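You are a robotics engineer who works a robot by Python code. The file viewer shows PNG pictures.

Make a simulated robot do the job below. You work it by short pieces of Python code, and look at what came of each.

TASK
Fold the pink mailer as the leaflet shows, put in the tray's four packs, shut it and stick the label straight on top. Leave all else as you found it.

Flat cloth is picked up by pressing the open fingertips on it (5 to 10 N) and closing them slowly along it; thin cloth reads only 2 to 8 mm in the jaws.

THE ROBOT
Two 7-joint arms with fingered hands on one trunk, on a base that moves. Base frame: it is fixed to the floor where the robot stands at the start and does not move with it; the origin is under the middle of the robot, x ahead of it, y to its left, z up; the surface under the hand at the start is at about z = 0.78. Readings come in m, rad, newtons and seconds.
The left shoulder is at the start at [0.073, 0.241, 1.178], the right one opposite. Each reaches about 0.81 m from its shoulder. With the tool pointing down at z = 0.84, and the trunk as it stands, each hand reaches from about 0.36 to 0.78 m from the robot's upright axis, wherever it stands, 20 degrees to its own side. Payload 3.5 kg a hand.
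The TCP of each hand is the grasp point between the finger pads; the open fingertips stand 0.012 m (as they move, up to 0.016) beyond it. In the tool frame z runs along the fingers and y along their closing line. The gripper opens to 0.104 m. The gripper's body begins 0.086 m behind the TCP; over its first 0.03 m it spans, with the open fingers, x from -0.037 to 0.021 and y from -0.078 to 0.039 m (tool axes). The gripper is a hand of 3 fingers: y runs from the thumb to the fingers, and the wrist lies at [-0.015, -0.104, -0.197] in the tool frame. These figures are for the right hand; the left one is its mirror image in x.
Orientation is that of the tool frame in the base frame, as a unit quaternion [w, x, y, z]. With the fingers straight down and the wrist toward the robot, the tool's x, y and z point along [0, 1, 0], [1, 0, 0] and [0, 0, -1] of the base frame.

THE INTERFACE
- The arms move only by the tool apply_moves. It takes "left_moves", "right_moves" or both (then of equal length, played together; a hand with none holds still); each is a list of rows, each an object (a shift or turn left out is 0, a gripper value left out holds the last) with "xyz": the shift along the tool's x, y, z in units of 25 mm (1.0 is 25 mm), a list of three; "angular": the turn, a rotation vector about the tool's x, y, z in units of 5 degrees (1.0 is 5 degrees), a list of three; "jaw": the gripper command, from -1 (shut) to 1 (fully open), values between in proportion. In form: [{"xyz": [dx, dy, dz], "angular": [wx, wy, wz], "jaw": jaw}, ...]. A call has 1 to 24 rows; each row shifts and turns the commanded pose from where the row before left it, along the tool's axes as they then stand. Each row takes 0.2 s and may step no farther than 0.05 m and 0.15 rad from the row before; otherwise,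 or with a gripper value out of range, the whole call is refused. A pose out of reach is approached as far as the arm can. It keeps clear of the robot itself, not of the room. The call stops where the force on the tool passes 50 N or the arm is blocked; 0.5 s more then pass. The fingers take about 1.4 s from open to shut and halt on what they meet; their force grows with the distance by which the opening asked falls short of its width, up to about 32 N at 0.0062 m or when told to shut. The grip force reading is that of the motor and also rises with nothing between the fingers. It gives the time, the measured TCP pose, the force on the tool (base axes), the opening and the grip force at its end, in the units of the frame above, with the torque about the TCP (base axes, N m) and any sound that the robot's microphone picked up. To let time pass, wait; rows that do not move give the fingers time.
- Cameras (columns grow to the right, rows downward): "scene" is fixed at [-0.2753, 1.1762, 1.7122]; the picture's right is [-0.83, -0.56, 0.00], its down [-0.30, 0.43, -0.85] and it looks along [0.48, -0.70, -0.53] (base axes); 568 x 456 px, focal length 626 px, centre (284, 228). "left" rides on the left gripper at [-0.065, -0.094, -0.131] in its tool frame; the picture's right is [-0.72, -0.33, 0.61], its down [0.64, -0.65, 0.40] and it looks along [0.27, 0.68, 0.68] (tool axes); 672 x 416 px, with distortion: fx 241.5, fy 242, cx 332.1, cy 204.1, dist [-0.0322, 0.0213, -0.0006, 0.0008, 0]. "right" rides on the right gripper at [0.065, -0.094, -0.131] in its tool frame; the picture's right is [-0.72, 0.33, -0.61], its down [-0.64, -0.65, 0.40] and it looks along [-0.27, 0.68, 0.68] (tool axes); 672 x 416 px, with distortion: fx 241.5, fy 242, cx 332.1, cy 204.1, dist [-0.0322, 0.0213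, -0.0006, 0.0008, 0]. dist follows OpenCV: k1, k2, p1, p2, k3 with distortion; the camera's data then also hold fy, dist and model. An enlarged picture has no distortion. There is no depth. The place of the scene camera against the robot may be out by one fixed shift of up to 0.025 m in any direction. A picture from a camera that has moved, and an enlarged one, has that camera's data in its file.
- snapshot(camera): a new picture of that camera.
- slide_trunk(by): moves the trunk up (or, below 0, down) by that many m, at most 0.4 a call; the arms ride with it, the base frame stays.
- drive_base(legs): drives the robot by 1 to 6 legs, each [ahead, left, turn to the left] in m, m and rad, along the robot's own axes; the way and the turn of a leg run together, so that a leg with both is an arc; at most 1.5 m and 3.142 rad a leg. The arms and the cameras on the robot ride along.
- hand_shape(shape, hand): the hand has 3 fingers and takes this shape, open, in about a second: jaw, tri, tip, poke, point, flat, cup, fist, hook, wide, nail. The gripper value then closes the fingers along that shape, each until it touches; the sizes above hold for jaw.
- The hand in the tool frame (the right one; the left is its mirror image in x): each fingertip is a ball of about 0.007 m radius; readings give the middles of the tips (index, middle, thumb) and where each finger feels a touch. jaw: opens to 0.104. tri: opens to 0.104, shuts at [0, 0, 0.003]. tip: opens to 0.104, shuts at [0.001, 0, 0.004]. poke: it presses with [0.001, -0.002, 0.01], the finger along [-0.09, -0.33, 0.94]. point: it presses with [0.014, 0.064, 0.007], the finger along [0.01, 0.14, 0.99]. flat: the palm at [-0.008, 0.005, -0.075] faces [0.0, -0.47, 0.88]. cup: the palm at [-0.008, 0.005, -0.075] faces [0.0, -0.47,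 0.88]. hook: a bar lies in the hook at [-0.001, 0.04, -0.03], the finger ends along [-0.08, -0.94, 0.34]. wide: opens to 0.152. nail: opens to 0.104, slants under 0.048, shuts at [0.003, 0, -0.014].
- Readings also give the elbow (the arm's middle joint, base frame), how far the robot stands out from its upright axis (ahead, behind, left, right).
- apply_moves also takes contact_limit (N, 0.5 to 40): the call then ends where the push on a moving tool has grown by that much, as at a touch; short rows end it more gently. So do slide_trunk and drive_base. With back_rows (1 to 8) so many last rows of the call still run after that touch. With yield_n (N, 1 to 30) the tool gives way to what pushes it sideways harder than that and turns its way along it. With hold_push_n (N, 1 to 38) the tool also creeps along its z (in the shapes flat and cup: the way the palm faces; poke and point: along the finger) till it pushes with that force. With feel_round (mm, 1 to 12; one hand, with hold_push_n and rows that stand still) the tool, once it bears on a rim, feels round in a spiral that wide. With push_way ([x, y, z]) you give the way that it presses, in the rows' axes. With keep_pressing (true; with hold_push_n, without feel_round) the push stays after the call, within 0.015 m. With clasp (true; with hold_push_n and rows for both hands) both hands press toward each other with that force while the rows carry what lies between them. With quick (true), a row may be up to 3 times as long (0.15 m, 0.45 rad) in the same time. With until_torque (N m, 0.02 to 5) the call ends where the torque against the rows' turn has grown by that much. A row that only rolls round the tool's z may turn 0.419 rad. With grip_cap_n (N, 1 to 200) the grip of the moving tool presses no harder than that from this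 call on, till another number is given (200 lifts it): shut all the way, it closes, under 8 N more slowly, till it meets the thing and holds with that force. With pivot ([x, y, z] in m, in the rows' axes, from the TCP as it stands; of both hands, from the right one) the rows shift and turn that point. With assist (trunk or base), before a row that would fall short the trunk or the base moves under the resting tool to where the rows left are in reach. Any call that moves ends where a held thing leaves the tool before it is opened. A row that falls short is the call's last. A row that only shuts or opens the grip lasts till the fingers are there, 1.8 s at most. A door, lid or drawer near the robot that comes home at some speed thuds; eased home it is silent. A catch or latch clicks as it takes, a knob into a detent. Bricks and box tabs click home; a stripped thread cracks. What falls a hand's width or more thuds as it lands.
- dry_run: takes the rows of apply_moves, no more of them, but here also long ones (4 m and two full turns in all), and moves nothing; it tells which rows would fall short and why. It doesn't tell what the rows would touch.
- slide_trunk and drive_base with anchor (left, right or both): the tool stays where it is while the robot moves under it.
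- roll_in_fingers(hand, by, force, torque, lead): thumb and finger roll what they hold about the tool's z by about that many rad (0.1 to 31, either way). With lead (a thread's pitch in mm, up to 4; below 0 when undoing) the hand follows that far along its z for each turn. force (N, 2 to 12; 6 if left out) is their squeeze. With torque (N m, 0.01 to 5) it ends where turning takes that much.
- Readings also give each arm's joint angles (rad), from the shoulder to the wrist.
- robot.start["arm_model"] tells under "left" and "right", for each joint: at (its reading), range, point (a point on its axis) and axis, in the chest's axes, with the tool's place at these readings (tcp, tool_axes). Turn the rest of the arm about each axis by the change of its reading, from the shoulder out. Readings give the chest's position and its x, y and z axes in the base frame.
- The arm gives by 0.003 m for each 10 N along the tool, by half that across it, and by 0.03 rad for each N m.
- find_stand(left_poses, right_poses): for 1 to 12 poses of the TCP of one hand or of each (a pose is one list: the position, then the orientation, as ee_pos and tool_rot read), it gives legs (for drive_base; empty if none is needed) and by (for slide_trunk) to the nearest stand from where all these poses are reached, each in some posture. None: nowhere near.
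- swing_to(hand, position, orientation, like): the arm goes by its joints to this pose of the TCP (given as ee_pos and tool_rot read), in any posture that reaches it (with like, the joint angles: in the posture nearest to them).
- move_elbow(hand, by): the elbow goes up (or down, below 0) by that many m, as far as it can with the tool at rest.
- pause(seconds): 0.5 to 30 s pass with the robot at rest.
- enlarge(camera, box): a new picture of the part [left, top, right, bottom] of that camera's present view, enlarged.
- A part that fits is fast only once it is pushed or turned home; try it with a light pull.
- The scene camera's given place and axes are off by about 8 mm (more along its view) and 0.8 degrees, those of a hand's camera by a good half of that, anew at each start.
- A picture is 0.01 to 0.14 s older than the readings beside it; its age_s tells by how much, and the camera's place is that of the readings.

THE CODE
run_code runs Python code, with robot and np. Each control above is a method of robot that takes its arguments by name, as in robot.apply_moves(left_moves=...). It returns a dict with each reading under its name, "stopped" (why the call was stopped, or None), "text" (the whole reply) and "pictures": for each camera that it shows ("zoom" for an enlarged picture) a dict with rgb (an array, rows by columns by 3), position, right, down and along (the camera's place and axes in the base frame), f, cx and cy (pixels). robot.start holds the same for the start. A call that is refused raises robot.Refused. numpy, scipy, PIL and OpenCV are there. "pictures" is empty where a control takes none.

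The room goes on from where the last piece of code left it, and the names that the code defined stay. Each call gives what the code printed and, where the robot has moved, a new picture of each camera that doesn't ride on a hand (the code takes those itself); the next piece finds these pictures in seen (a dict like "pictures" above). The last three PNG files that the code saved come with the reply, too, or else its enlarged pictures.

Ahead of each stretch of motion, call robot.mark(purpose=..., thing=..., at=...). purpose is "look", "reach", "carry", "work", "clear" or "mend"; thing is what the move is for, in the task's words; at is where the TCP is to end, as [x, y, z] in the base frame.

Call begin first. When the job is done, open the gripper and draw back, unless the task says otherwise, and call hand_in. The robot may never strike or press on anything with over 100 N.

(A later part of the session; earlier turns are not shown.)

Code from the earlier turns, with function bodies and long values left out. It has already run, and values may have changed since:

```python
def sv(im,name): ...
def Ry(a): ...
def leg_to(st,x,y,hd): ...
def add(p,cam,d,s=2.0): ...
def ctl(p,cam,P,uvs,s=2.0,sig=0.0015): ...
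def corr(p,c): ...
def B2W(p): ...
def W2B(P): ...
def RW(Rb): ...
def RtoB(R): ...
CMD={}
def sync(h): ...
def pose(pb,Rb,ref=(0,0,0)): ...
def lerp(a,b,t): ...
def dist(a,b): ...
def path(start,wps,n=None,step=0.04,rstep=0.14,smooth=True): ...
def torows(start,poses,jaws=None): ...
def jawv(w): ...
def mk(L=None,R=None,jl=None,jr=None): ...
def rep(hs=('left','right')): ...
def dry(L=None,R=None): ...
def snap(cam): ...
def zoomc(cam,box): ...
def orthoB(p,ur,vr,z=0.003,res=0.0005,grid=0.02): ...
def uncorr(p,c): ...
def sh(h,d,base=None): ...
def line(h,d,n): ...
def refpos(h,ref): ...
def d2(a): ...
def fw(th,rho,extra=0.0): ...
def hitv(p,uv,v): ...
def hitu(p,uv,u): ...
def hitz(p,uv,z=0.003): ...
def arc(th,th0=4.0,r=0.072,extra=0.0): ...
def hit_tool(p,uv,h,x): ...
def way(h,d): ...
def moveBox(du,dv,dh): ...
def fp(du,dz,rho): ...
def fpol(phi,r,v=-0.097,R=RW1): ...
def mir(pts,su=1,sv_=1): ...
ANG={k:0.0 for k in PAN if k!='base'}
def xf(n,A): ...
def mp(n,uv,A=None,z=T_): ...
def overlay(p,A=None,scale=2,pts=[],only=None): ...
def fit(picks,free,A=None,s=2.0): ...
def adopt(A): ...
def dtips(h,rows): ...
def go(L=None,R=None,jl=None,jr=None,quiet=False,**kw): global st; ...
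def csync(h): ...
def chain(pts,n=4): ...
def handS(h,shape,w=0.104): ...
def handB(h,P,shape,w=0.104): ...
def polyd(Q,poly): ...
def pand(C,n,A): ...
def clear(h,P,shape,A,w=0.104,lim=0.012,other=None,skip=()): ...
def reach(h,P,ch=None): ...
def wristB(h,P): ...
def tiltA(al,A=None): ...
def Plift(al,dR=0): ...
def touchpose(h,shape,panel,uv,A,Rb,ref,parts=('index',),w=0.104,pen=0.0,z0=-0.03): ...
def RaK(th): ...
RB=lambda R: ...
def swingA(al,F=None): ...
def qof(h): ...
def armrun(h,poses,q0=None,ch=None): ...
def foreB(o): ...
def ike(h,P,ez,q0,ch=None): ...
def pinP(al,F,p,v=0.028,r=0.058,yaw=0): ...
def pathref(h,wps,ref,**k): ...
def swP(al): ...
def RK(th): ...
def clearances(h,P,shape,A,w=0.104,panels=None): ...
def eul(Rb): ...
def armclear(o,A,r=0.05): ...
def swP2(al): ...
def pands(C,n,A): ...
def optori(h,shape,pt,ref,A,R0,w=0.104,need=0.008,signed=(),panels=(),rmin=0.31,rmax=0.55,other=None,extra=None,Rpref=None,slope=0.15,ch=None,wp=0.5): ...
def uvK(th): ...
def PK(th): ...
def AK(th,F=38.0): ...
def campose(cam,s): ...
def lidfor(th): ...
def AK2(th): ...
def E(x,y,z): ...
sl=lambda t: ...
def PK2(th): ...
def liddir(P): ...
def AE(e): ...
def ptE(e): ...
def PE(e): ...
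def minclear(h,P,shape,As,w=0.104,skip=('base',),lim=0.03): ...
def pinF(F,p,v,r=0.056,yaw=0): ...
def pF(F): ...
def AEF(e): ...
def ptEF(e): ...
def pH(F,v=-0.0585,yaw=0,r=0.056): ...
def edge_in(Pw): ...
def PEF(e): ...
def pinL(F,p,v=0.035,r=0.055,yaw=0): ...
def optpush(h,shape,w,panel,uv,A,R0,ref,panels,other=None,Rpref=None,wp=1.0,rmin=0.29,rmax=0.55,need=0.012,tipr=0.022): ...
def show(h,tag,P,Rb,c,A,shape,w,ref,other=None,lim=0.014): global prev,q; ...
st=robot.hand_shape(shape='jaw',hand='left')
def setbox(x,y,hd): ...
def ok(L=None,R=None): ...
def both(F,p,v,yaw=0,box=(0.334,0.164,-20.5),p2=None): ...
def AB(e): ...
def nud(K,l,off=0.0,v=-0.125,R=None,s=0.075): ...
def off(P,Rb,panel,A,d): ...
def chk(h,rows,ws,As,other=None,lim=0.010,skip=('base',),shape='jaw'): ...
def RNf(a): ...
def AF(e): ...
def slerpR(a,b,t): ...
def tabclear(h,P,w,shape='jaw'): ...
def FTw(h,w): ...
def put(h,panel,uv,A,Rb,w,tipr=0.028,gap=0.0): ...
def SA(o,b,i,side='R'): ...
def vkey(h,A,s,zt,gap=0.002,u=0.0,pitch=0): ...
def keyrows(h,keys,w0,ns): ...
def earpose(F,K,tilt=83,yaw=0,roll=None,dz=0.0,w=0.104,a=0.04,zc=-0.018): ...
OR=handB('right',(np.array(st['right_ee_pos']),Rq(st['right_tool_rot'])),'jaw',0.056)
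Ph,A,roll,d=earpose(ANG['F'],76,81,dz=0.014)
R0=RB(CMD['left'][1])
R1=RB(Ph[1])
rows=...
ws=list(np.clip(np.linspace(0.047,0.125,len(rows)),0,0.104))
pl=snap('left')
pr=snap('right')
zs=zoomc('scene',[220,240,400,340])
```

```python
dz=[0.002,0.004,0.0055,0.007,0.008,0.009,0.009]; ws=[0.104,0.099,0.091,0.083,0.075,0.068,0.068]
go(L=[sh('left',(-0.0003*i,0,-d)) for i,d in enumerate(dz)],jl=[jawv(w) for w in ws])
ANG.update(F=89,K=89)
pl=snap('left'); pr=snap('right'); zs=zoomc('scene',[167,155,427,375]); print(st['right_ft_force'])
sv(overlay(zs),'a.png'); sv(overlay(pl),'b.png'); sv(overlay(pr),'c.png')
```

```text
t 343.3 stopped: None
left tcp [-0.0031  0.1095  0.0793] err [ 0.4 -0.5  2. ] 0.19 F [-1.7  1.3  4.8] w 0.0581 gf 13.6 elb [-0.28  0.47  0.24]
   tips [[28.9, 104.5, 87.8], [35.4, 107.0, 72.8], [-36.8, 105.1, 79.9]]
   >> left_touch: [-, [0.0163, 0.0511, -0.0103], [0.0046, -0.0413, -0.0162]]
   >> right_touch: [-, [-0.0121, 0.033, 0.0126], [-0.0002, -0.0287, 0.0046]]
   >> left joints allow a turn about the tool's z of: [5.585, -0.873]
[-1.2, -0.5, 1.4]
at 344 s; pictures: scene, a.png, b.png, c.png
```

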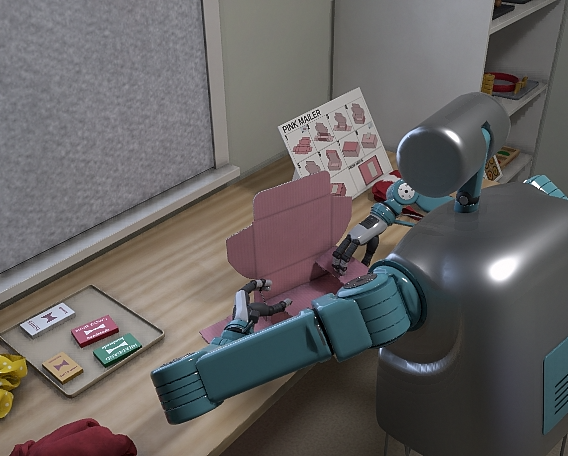

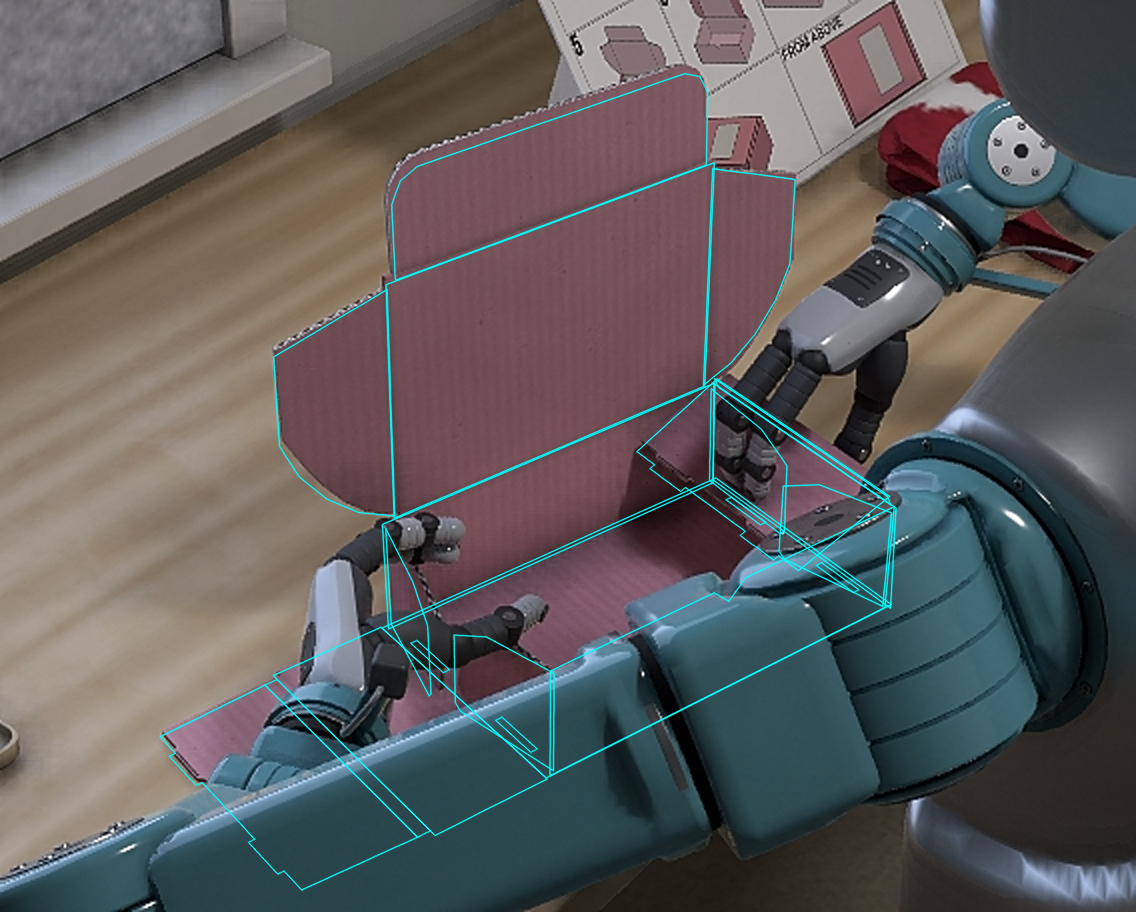

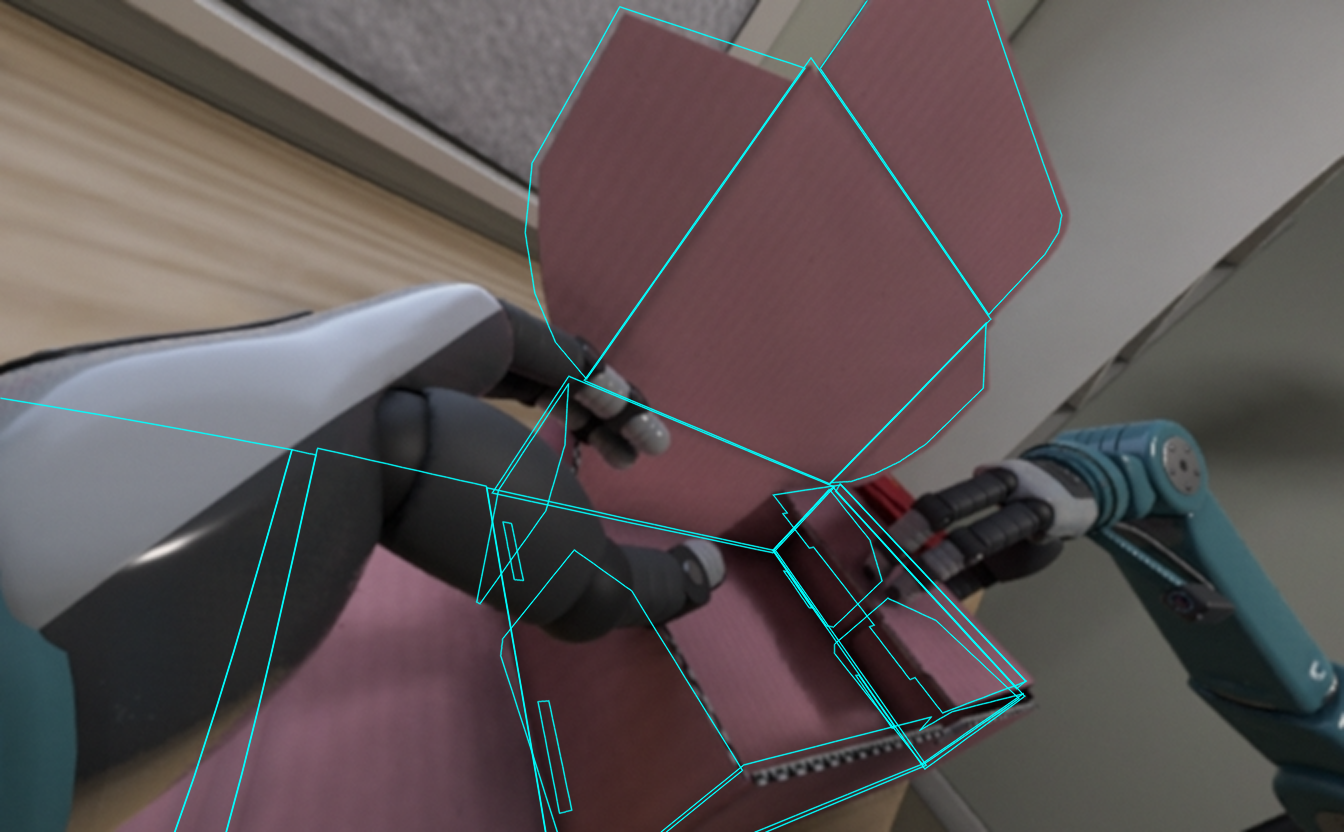

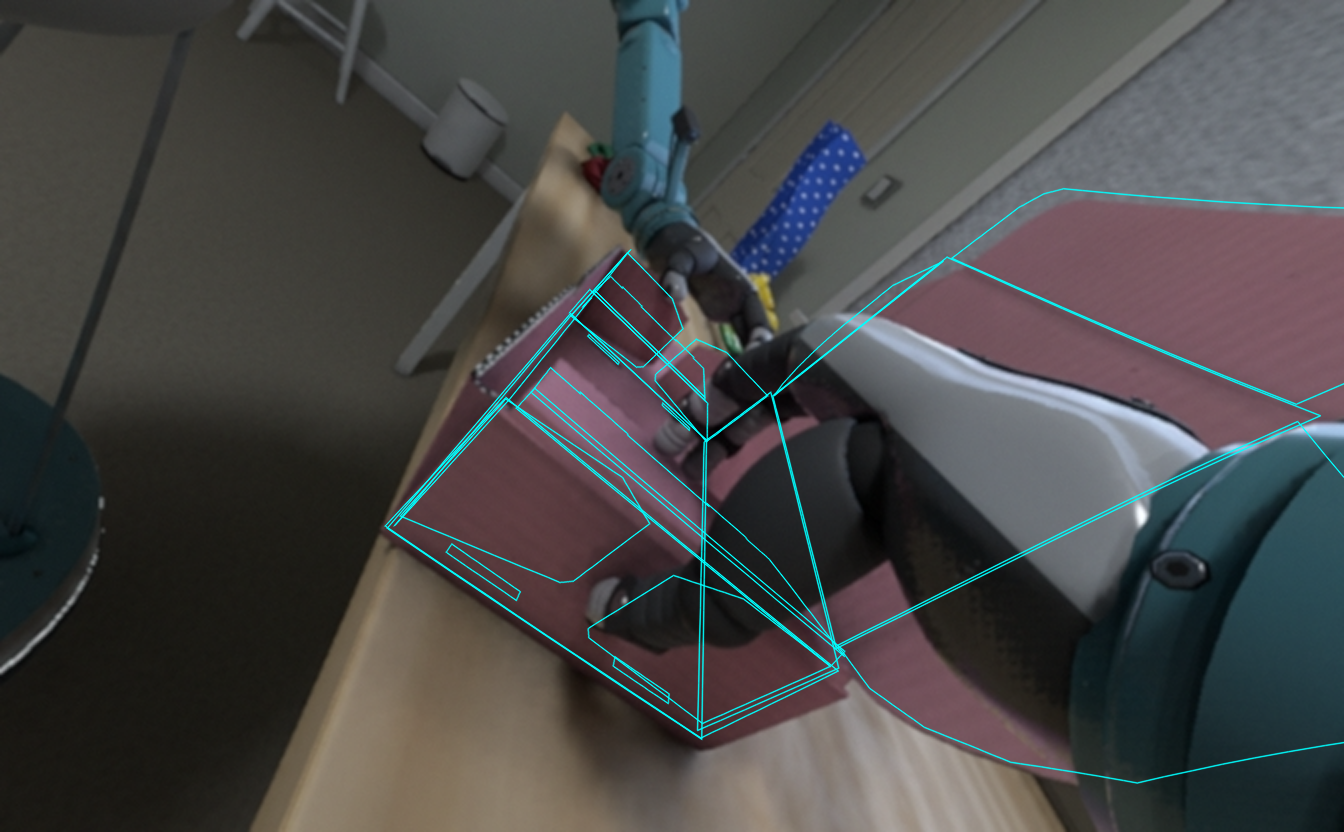

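```python
z2=zoomc('right',[170,110,350,290]); z1=zoomc('left',[360,230,540,410])
sv(overlay(z2,only=['F','oR','bR','iR','eFL','eKL']),'c.png'); sv(overlay(z1,only=['F','oR','bR','iR','K']),'b.png')
```

```text
at 344 s; pictures: c.png, b.png
```

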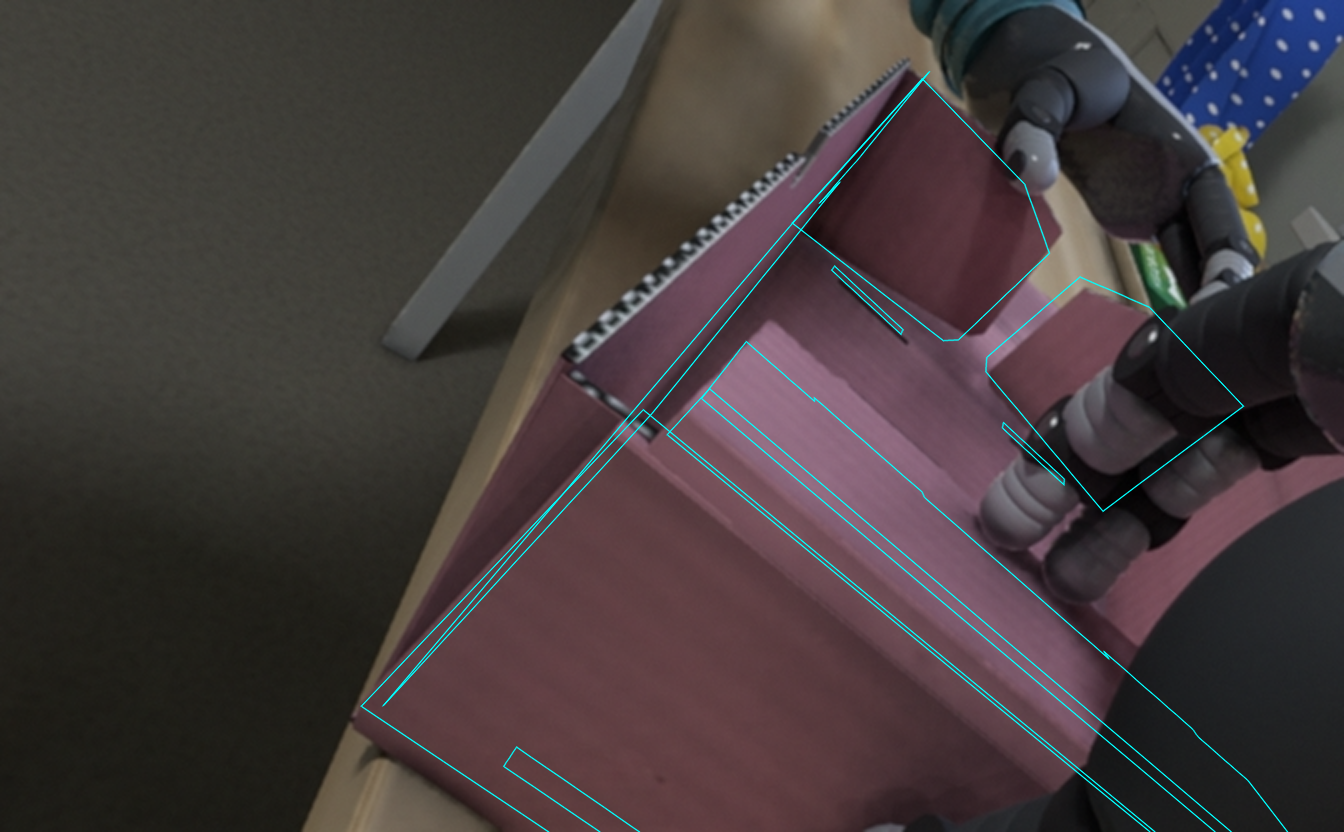

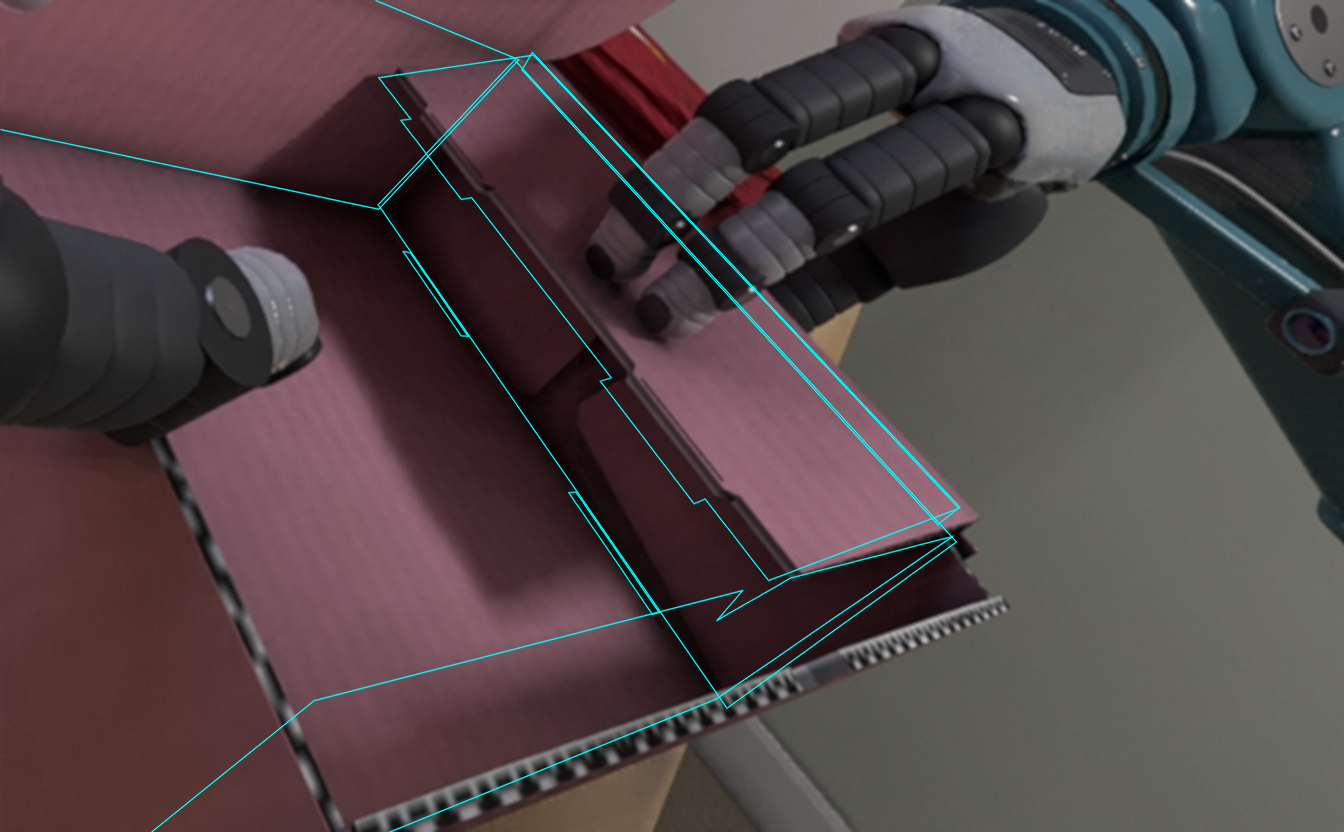

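```python
print(RtoB(np.array(st['left_moment'])))
def rotabout(P,pb,Rd):
    c=B2W(pb); Rw=RW(Rd)@RW(np.eye(3)).T; return (c+Rw@(P[0]-c),Rw@P[1])
c=CMD['left']; piv=(0.046,0.122,0.069)
rows=[sh('left',(0.001*i,0,-0.0006*i),rotabout(c,piv,Ry(-1.75*i))) for i in(1,2,3,4)]
go(L=rows+[rows[-1]])
z2=zoomc('right',[170,110,350,290]); zs=zoomc('scene',[167,155,427,375]); print(RtoB(np.array(st['left_moment'])))
sv(overlay(z2,only=['F','oR','bR','iR','eFL','eKL']),'c.png'); sv(overlay(zs),'a.png')
```

```text
[ 0.0814 -0.0767  0.04  ]
t 345.7 stopped: None
left tcp [0.0014 0.1095 0.0769] err [ 1.6 -0.6  8.1] 0.4 F [ 5.5  1.4 15.5] w 0.0605 gf 0.8 elb [-0.27  0.46  0.23]
   tips [[39.7, 105.3, 91.3], [42.2, 106.8, 76.3], [-33.3, 105.0, 78.2]]
   >> left_touch: [-, [0.0162, 0.0511, -0.0107], [0.0, -0.0418, -0.0166]]
   >> right_touch: [-, [-0.0108, 0.0349, 0.0124], [0.0004, -0.0295, 0.0049]]
   >> left joints allow a turn about the tool's z of: [5.411, -0.873]
[ 0.2517  0.4756 -0.12  ]
at 346 s; pictures: scene, c.png, a.png
```

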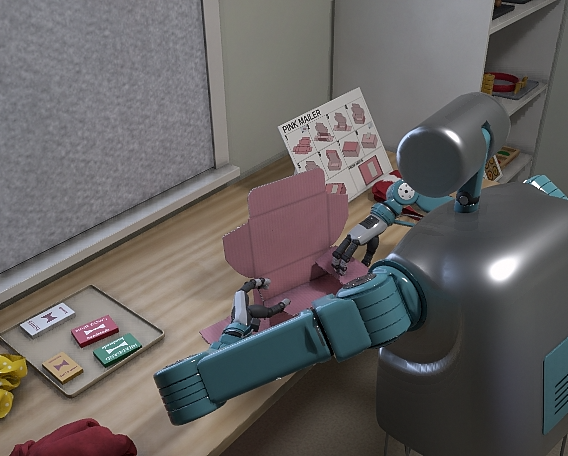

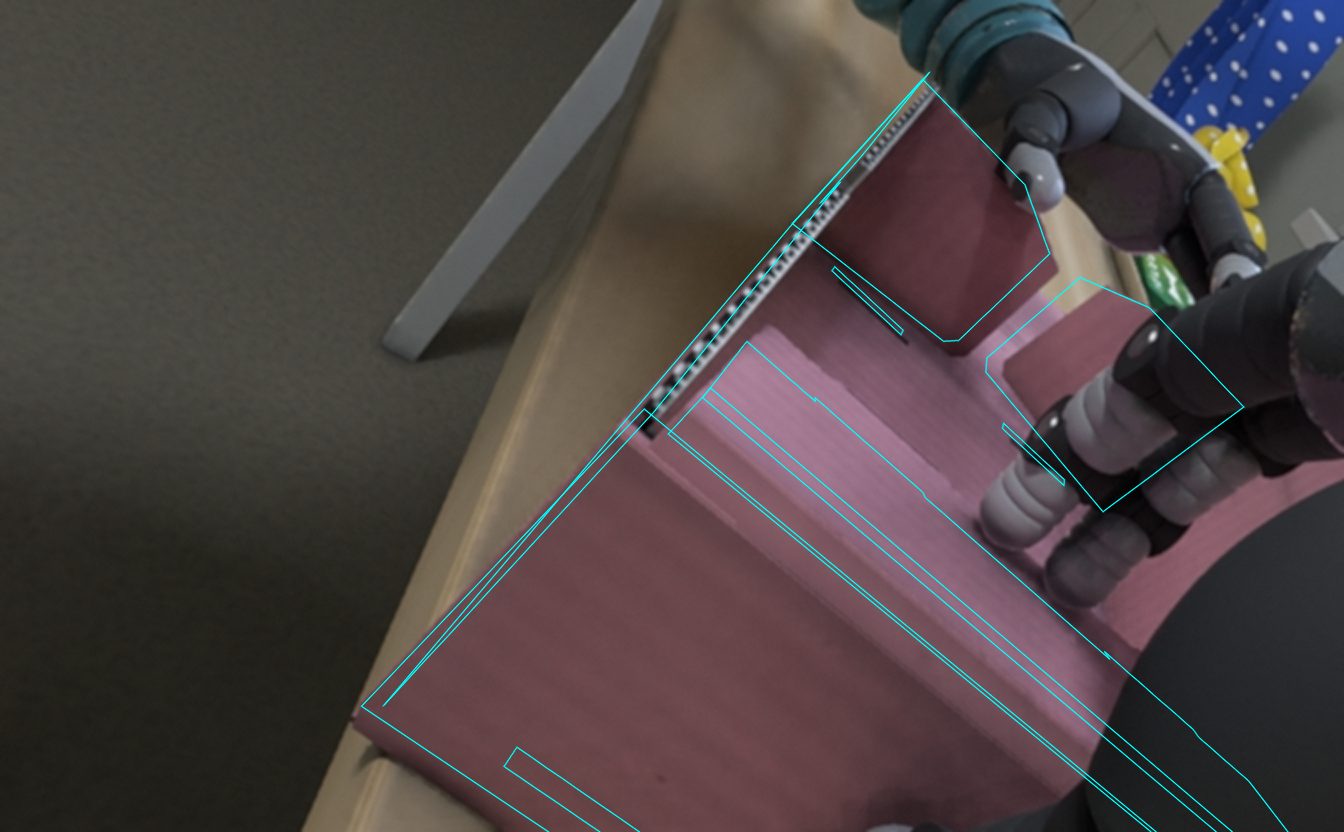

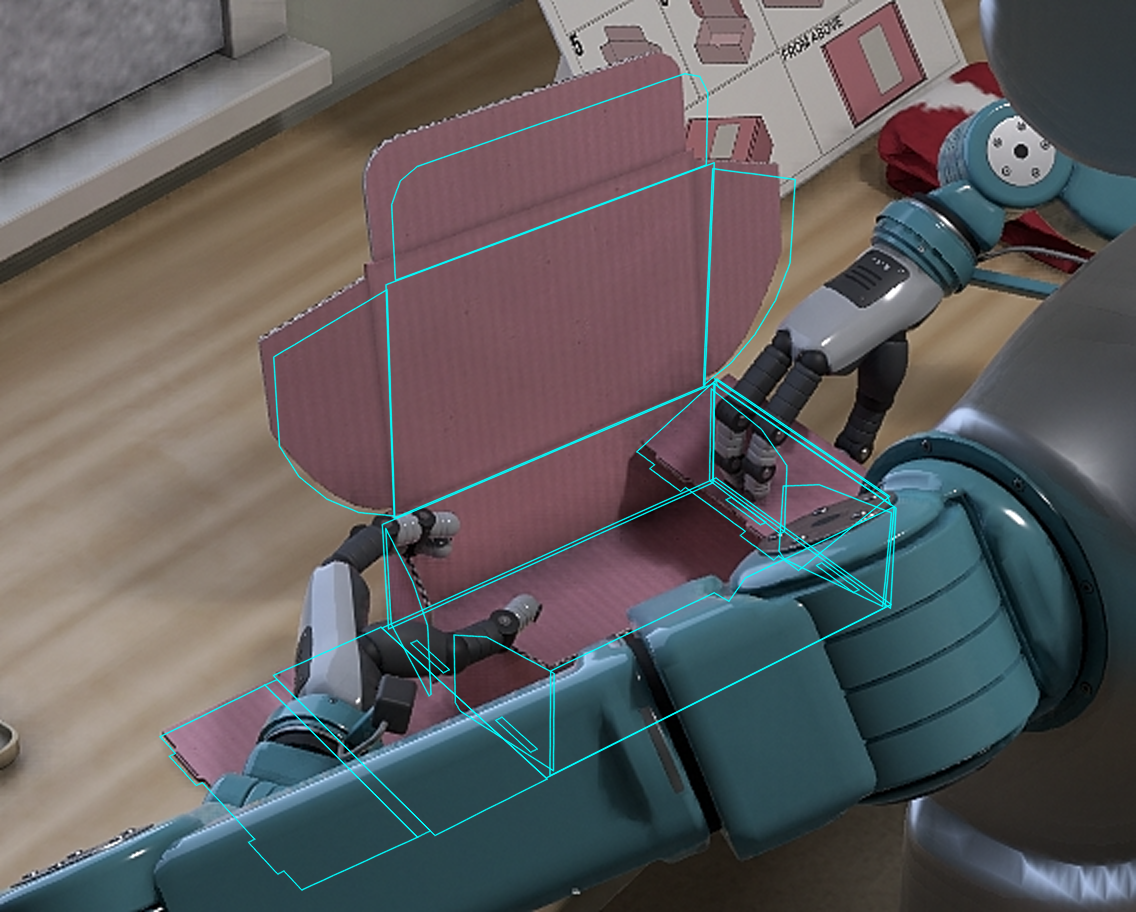

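```python
c=CMD['left']; piv=(-0.04,0.122,0.069)
rows=[sh('left',(-0.0017*i,0,0),rotabout(c,piv,Ry(1.2*i))) for i in(1,2,3)]
go(L=rows+[rows[-1]])
z2=zoomc('right',[170,110,350,290]); zs=zoomc('scene',[167,155,427,375]); z1=zoomc('left',[360,230,540,410]); print(RtoB(np.array(st['left_moment'])))
sv(overlay(z2,only=['F','oR','bR','iR','eFL','eKL']),'c.png'); sv(overlay(zs),'a.png'); sv(overlay(z1,only=['F','oR','bR','iR','K']),'b.png')
```

```text
t 346.7 stopped: None
left tcp [-0.0044  0.1098  0.0747] err [ 0.9 -0.3  8.4] 0.47 F [ 4.   0.6 20.4] w 0.0604 gf 0.2 elb [-0.27  0.46  0.23]
   tips [[34.6, 105.4, 87.0], [37.0, 107.3, 71.7], [-39.6, 105.4, 78.6]]
   >> left_touch: [-, [0.015, 0.0518, -0.0123], [-0.0011, -0.0414, -0.016]]
   >> right_touch: [-, [-0.0091, 0.0333, 0.0117], [0.0003, -0.0292, 0.0056]]
   >> left joints allow a turn about the tool's z of: [5.585, -0.873]
[ 0.3121  0.2528 -0.07  ]
at 347 s; pictures: scene, c.png, a.png, b.png
```

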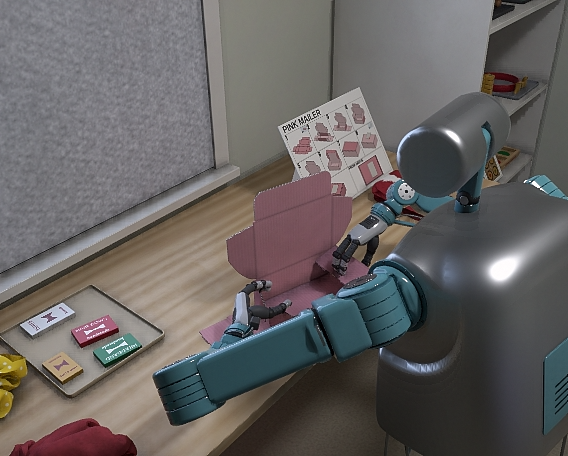

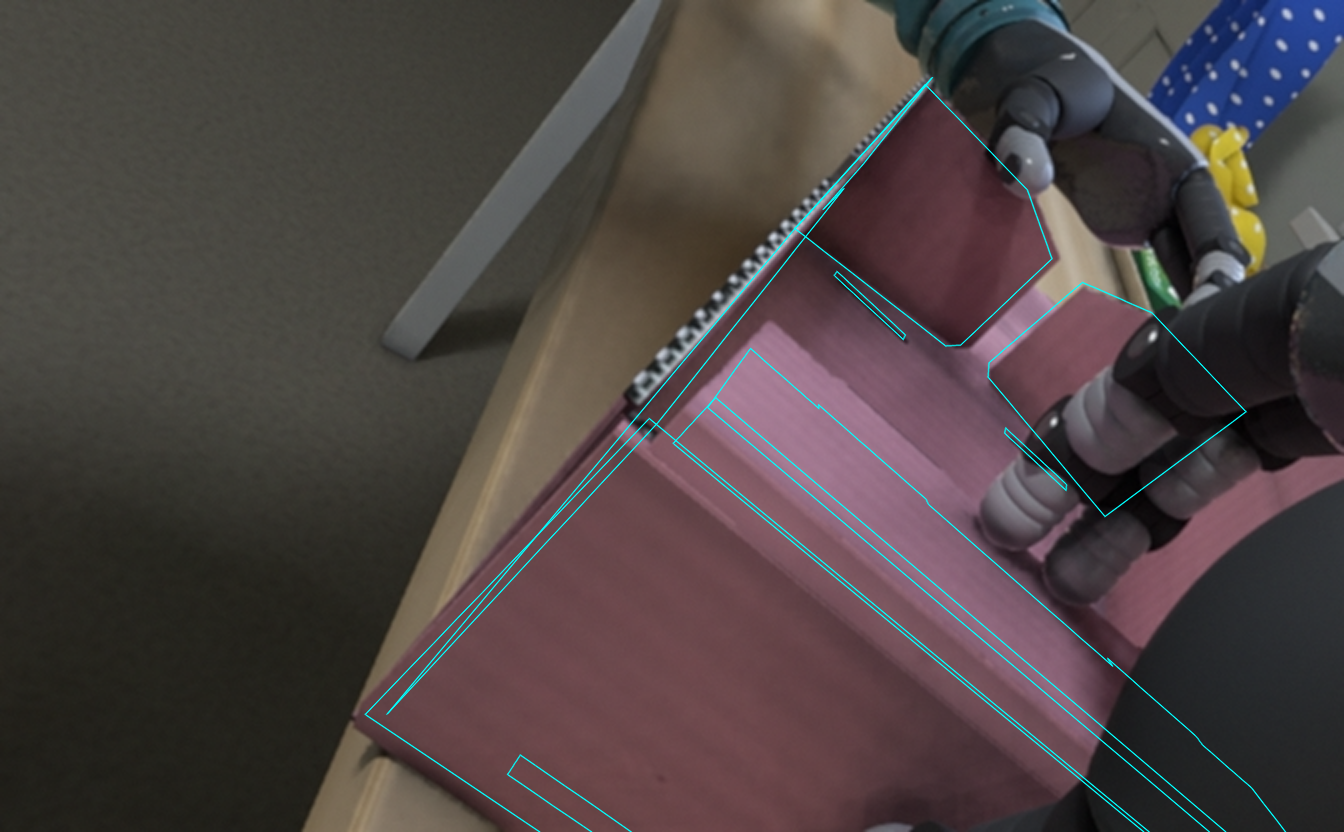

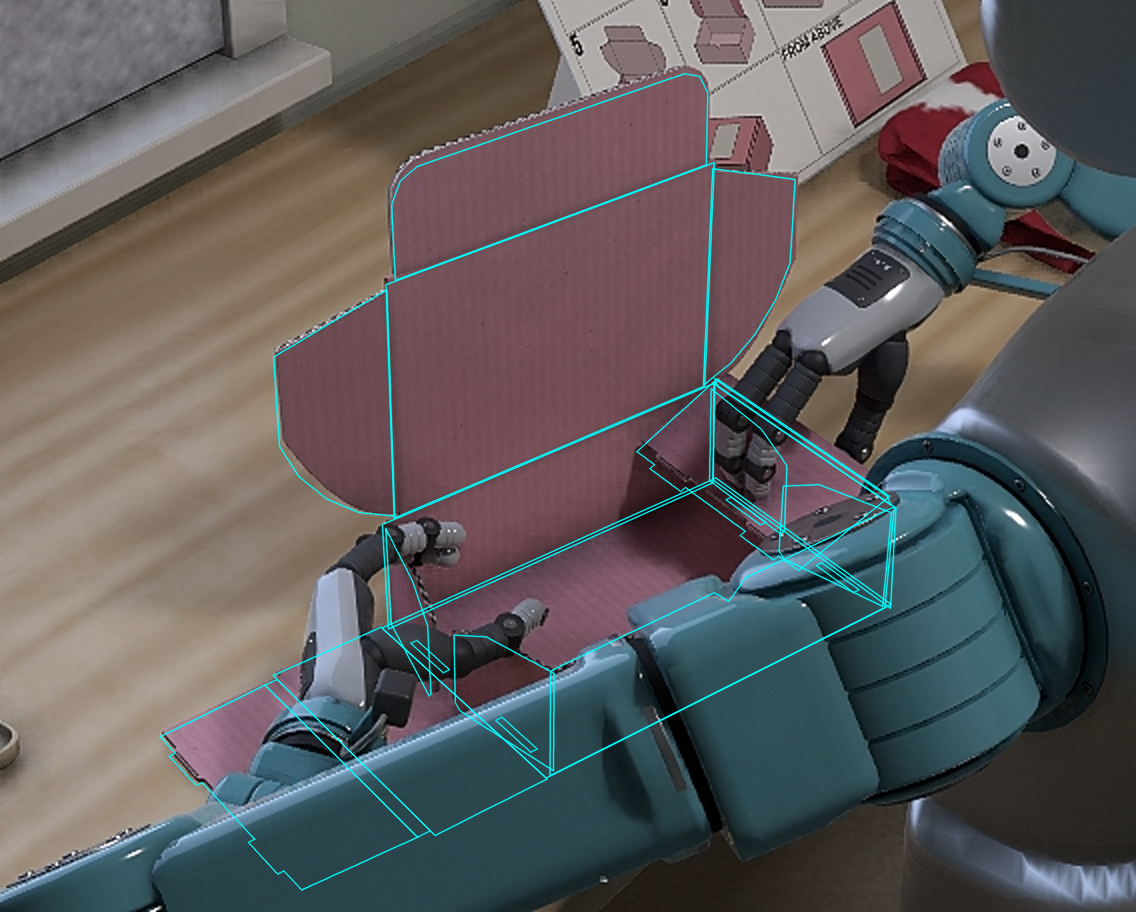

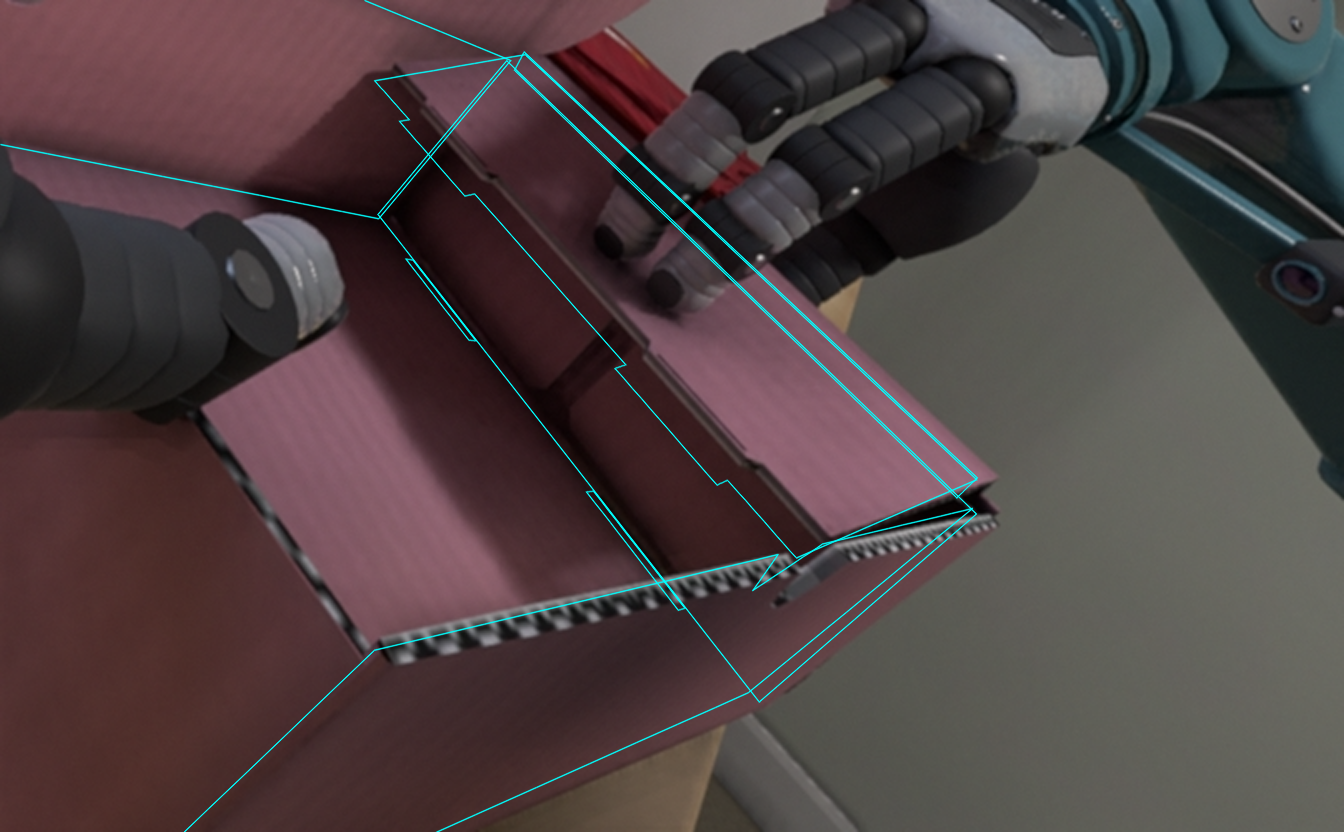

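```python
A=fit([(z2,'oR',(-0.0805,-0.197,0),(627,442)),(z2,'oR',(-0.0805,-0.1245,0),(354,720)),(z2,'iR',(-0.073,-0.2737,0),(770,320)),(z1,'iR',(-0.0762,-0.205,0),(997,478)),(z1,'iR',(0.073,-0.2737,0),(396,65)),(z1,'iR',(-0.073,-0.2737,0),(830,538)),(zs,'iL',(0.073,0.2737),(165,733))],['dv','oR','bR','iR'])
adopt(A); ANG.update(F=88.5,K=88.5,eFR=90,eKR=90,eFL=84,eKL=80)
VK=[]
for a,s,zt,gap,u in[((91,36,84),0.050,0.036,0.0,-0.008),((91,52,90),0.049,0.032,0.0,-0.005),((91,68,92),0.047,0.030,0.0,-0.003),((90.5,84,95.5),0.046,0.030,0.0,-0.003)]:
    A=SA(*a); P,w,al=vkey('right',A,s,zt,gap,u); VK.append((P,w,A)); print(a,round(w,4),round(al),np.round(W2B(P[0]),4),np.round(W2B(P[0]+P[1]@FTw('right',w)),4))
print(np.round(W2B(CMD['right'][0]),4))
rows,ws=keyrows('right',[(P,w) for P,w,A in VK[:3]],0.0548,[3,4,4])
robot.mark(purpose='work',thing='right inner wall of the mailer',at=VK[-1][0][0].tolist())
go(R=rows,jr=[jawv(w) for w in ws],grip_cap_n=12)
ANG.update(oR=91,bR=68,iR=92)
z2=zoomc('right',[170,110,400,370]); zs=zoomc('scene',[167,155,427,375]); z1=zoomc('left',[360,230,540,410]); print(st['left_ft_force'])
sv(overlay(z2,only=['F','oR','bR','iR']),'c.png'); sv(overlay(zs),'a.png'); sv(overlay(z1,only=['F','oR','bR','iR','K']),'b.png')
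```

```text
{'dv': np.float64(-1.0), 'oR': np.float64(89.2), 'bR': np.float64(10.4), 'iR': np.float64(98.1)} res mm [ 0.3  0.2 -0.7  2.1  0.2  1.8 -1.7 -2.6  0.1 -0.3 -0.5 -1.3 -1.9  1.7]
(91, 36, 84) 0.0514 21 [-0.011  -0.1028  0.0534] [-0.008  -0.0712  0.0617]
(91, 52, 90) 0.0386 12 [-0.008  -0.107   0.0429] [-0.005  -0.0806  0.0446]
(91, 68, 92) 0.0258 5 [-0.006  -0.1125  0.037 ] [-0.003  -0.0925  0.0351]
(90.5, 84, 95.5) 0.0111 -6 [-0.006  -0.1195  0.0337] [-0.003  -0.1075  0.0287]
[-0.013  -0.1011  0.0647]
t 349.4 stopped: None
right tcp [-0.0057 -0.1157  0.0379] err [ 0.3 -3.1  0.9] 0.08 F [-2.7 -4.4  3.7] w 0.0258 gf 9.6 elb [-0.18 -0.43  0.15]
   tips [[-11.1, -100.6, 37.1], [3.7, -98.7, 37.0], [-5.9, -130.5, 35.5]]
   >> left_touch: [-, [0.0148, 0.0518, -0.0114], [-0.001, -0.042, -0.0162]]
   >> right_touch: [[0.0056, 0.0095, 0.0028], -, [0.0008, -0.009, 0.0023]]
   >> right joints allow a turn about the tool's z of: [1.745, -2.793]
[3.6, 0.2, 18.9]
at 349 s; pictures: scene, c.png, a.png, b.png
```

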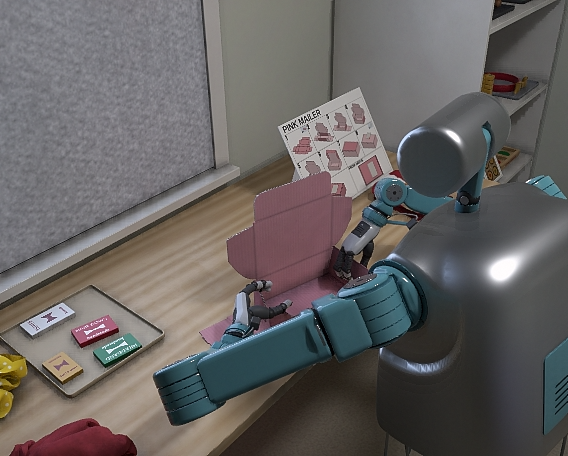

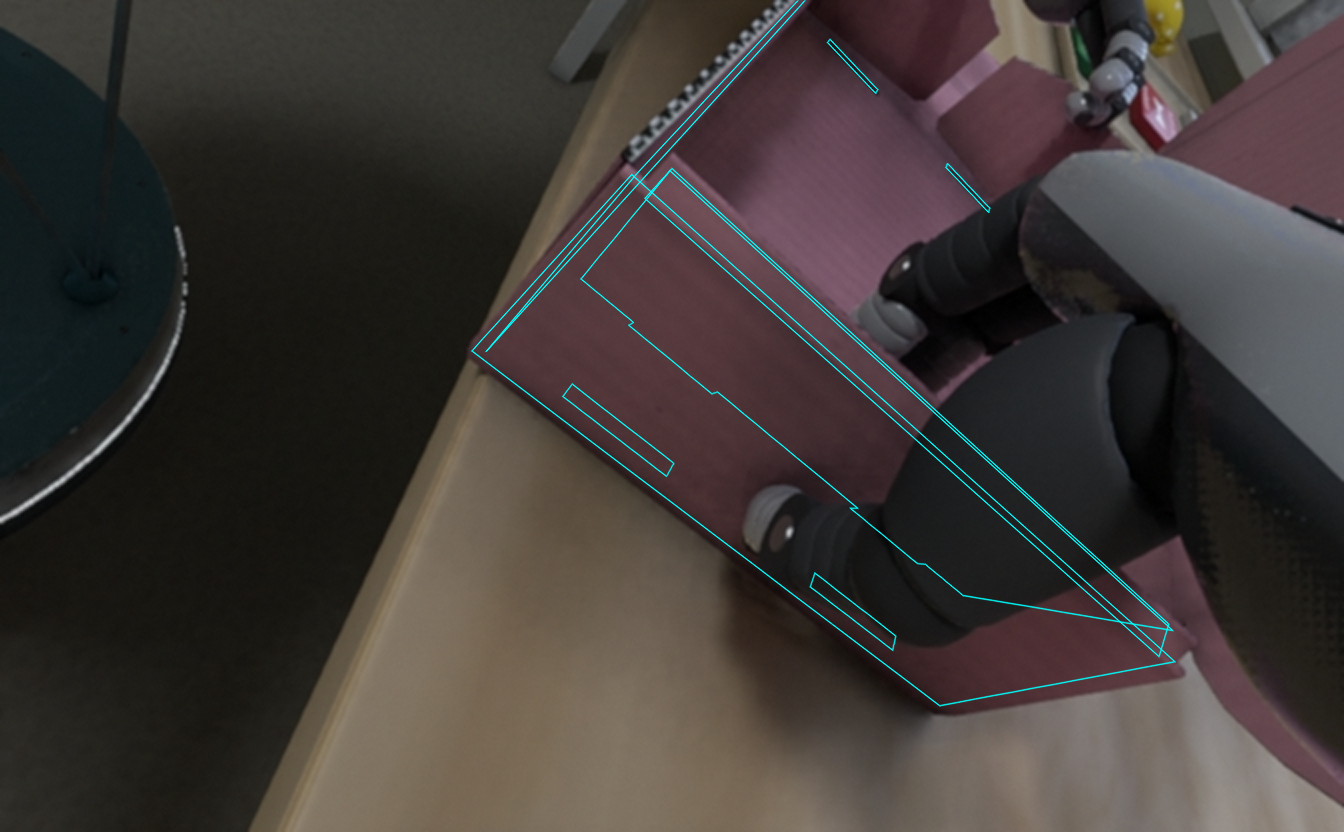

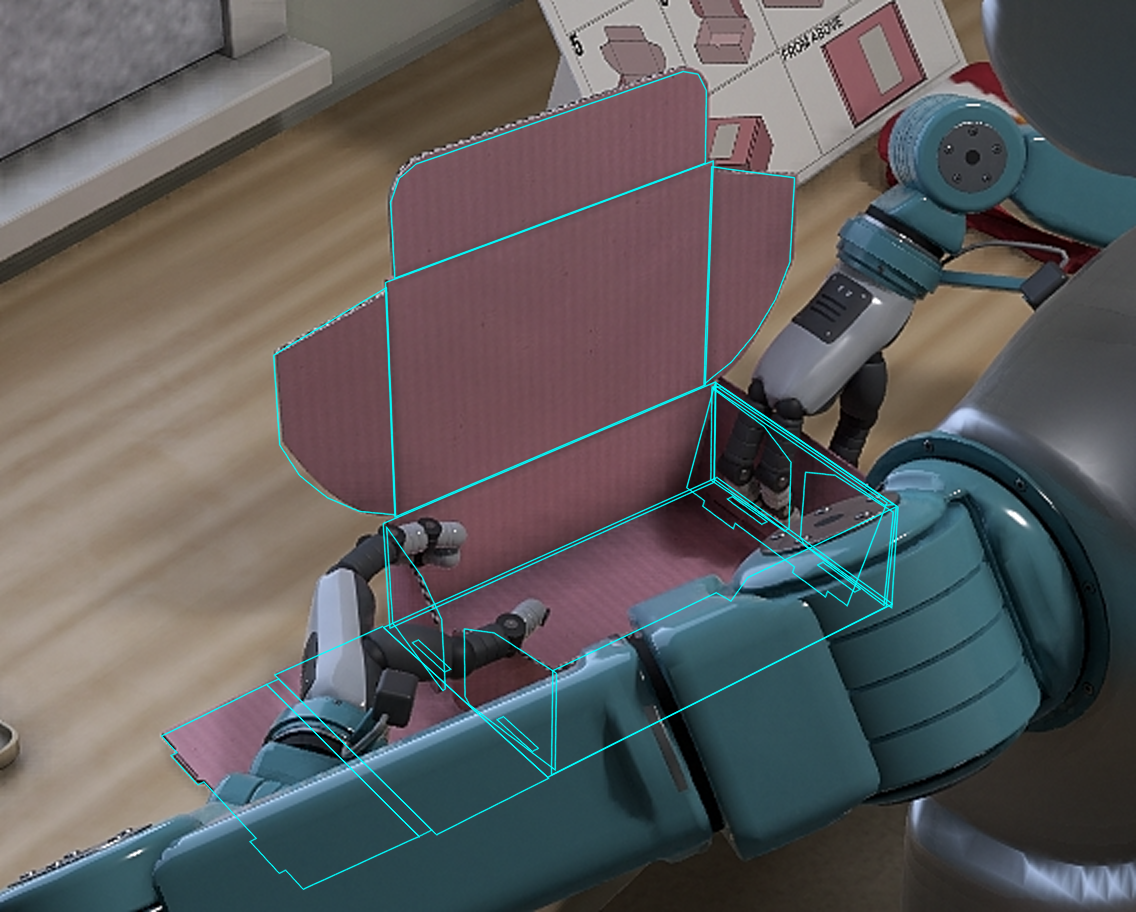

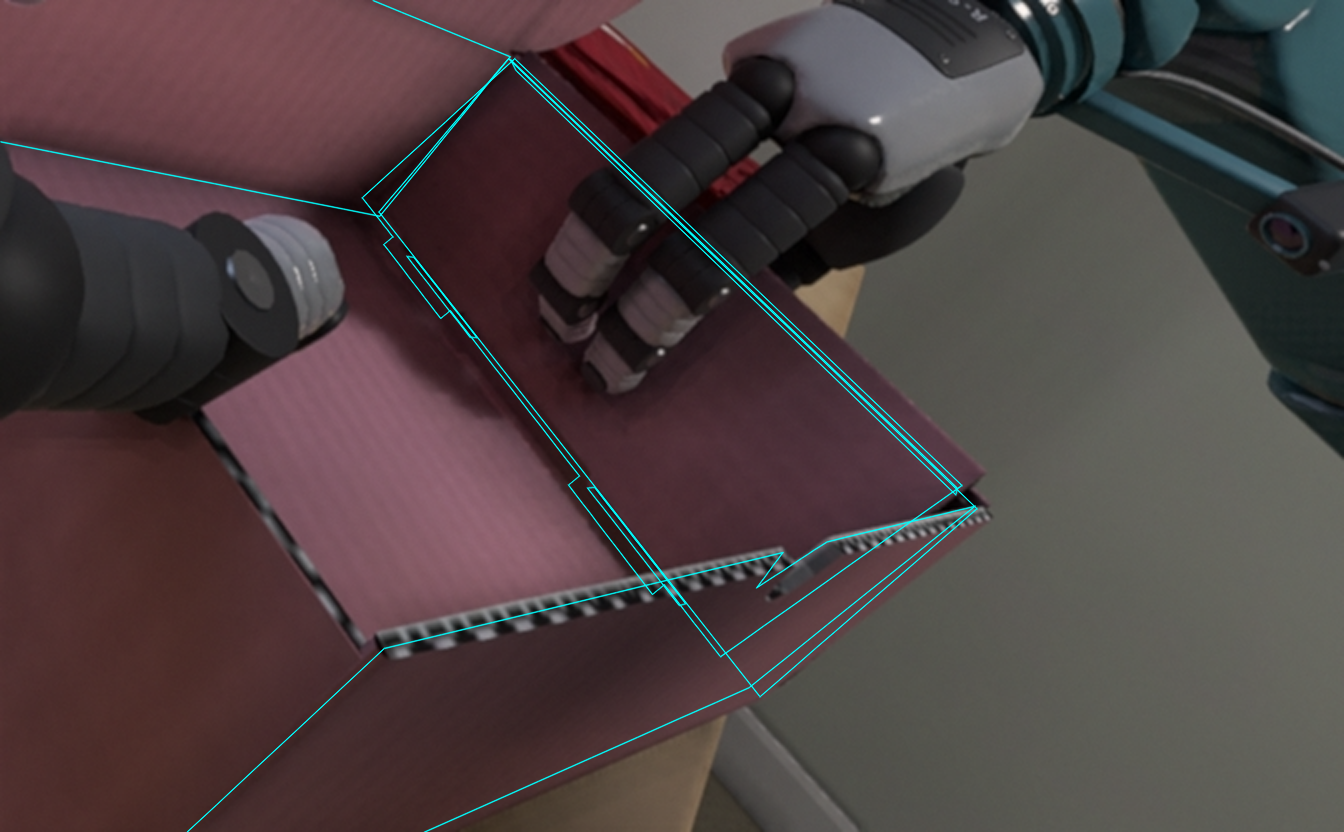

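```python
P=pose((-0.006,-0.118,0.033),E(0,0,90))
rows,ws=keyrows('right',[(P,0.008)],0.0258,[3])
go(R=rows+[P],jr=[jawv(w) for w in ws]+[-1],grip_cap_n=25)
ANG.update(oR=91,bR=45,iR=134)
z2=zoomc('right',[190,130,330,260]); zs=zoomc('scene',[280,220,400,320]); z1=zoomc('left',[360,230,540,410]); print(st['left_ft_force'])
sv(overlay(z2,only=['F','oR','bR','iR']),'c.png'); sv(overlay(zs,only=['F','oR','bR','iR','K']),'a.png'); sv(overlay(z1,only=['F','oR','bR','iR','K']),'b.png')
```

```text
t 350.8 stopped: None
right tcp [-0.0071 -0.118   0.0354] err [-1.1  0.   2.4] 0.52 F [-0.4 -1.9  6.1] w 0.0165 gf 25.0 elb [-0.17 -0.43  0.15]
   tips [[-13.8, -106.2, 32.6], [4.2, -104.9, 33.8], [-7.3, -128.4, 33.8]]
   >> left_touch: [-, [0.0152, 0.0521, -0.0125], [-0.0008, -0.0434, -0.0161]]
   >> right_touch: [[0.0078, 0.0078, 0.0037], [-0.0113, 0.0083, 0.0034], [0.0005, -0.0062, 0.0009]]
   >> right joints allow a turn about the tool's z of: [1.745, -2.793]
[4.0, 0.1, 17.8]
at 351 s; pictures: scene, c.png, a.png, b.png
```

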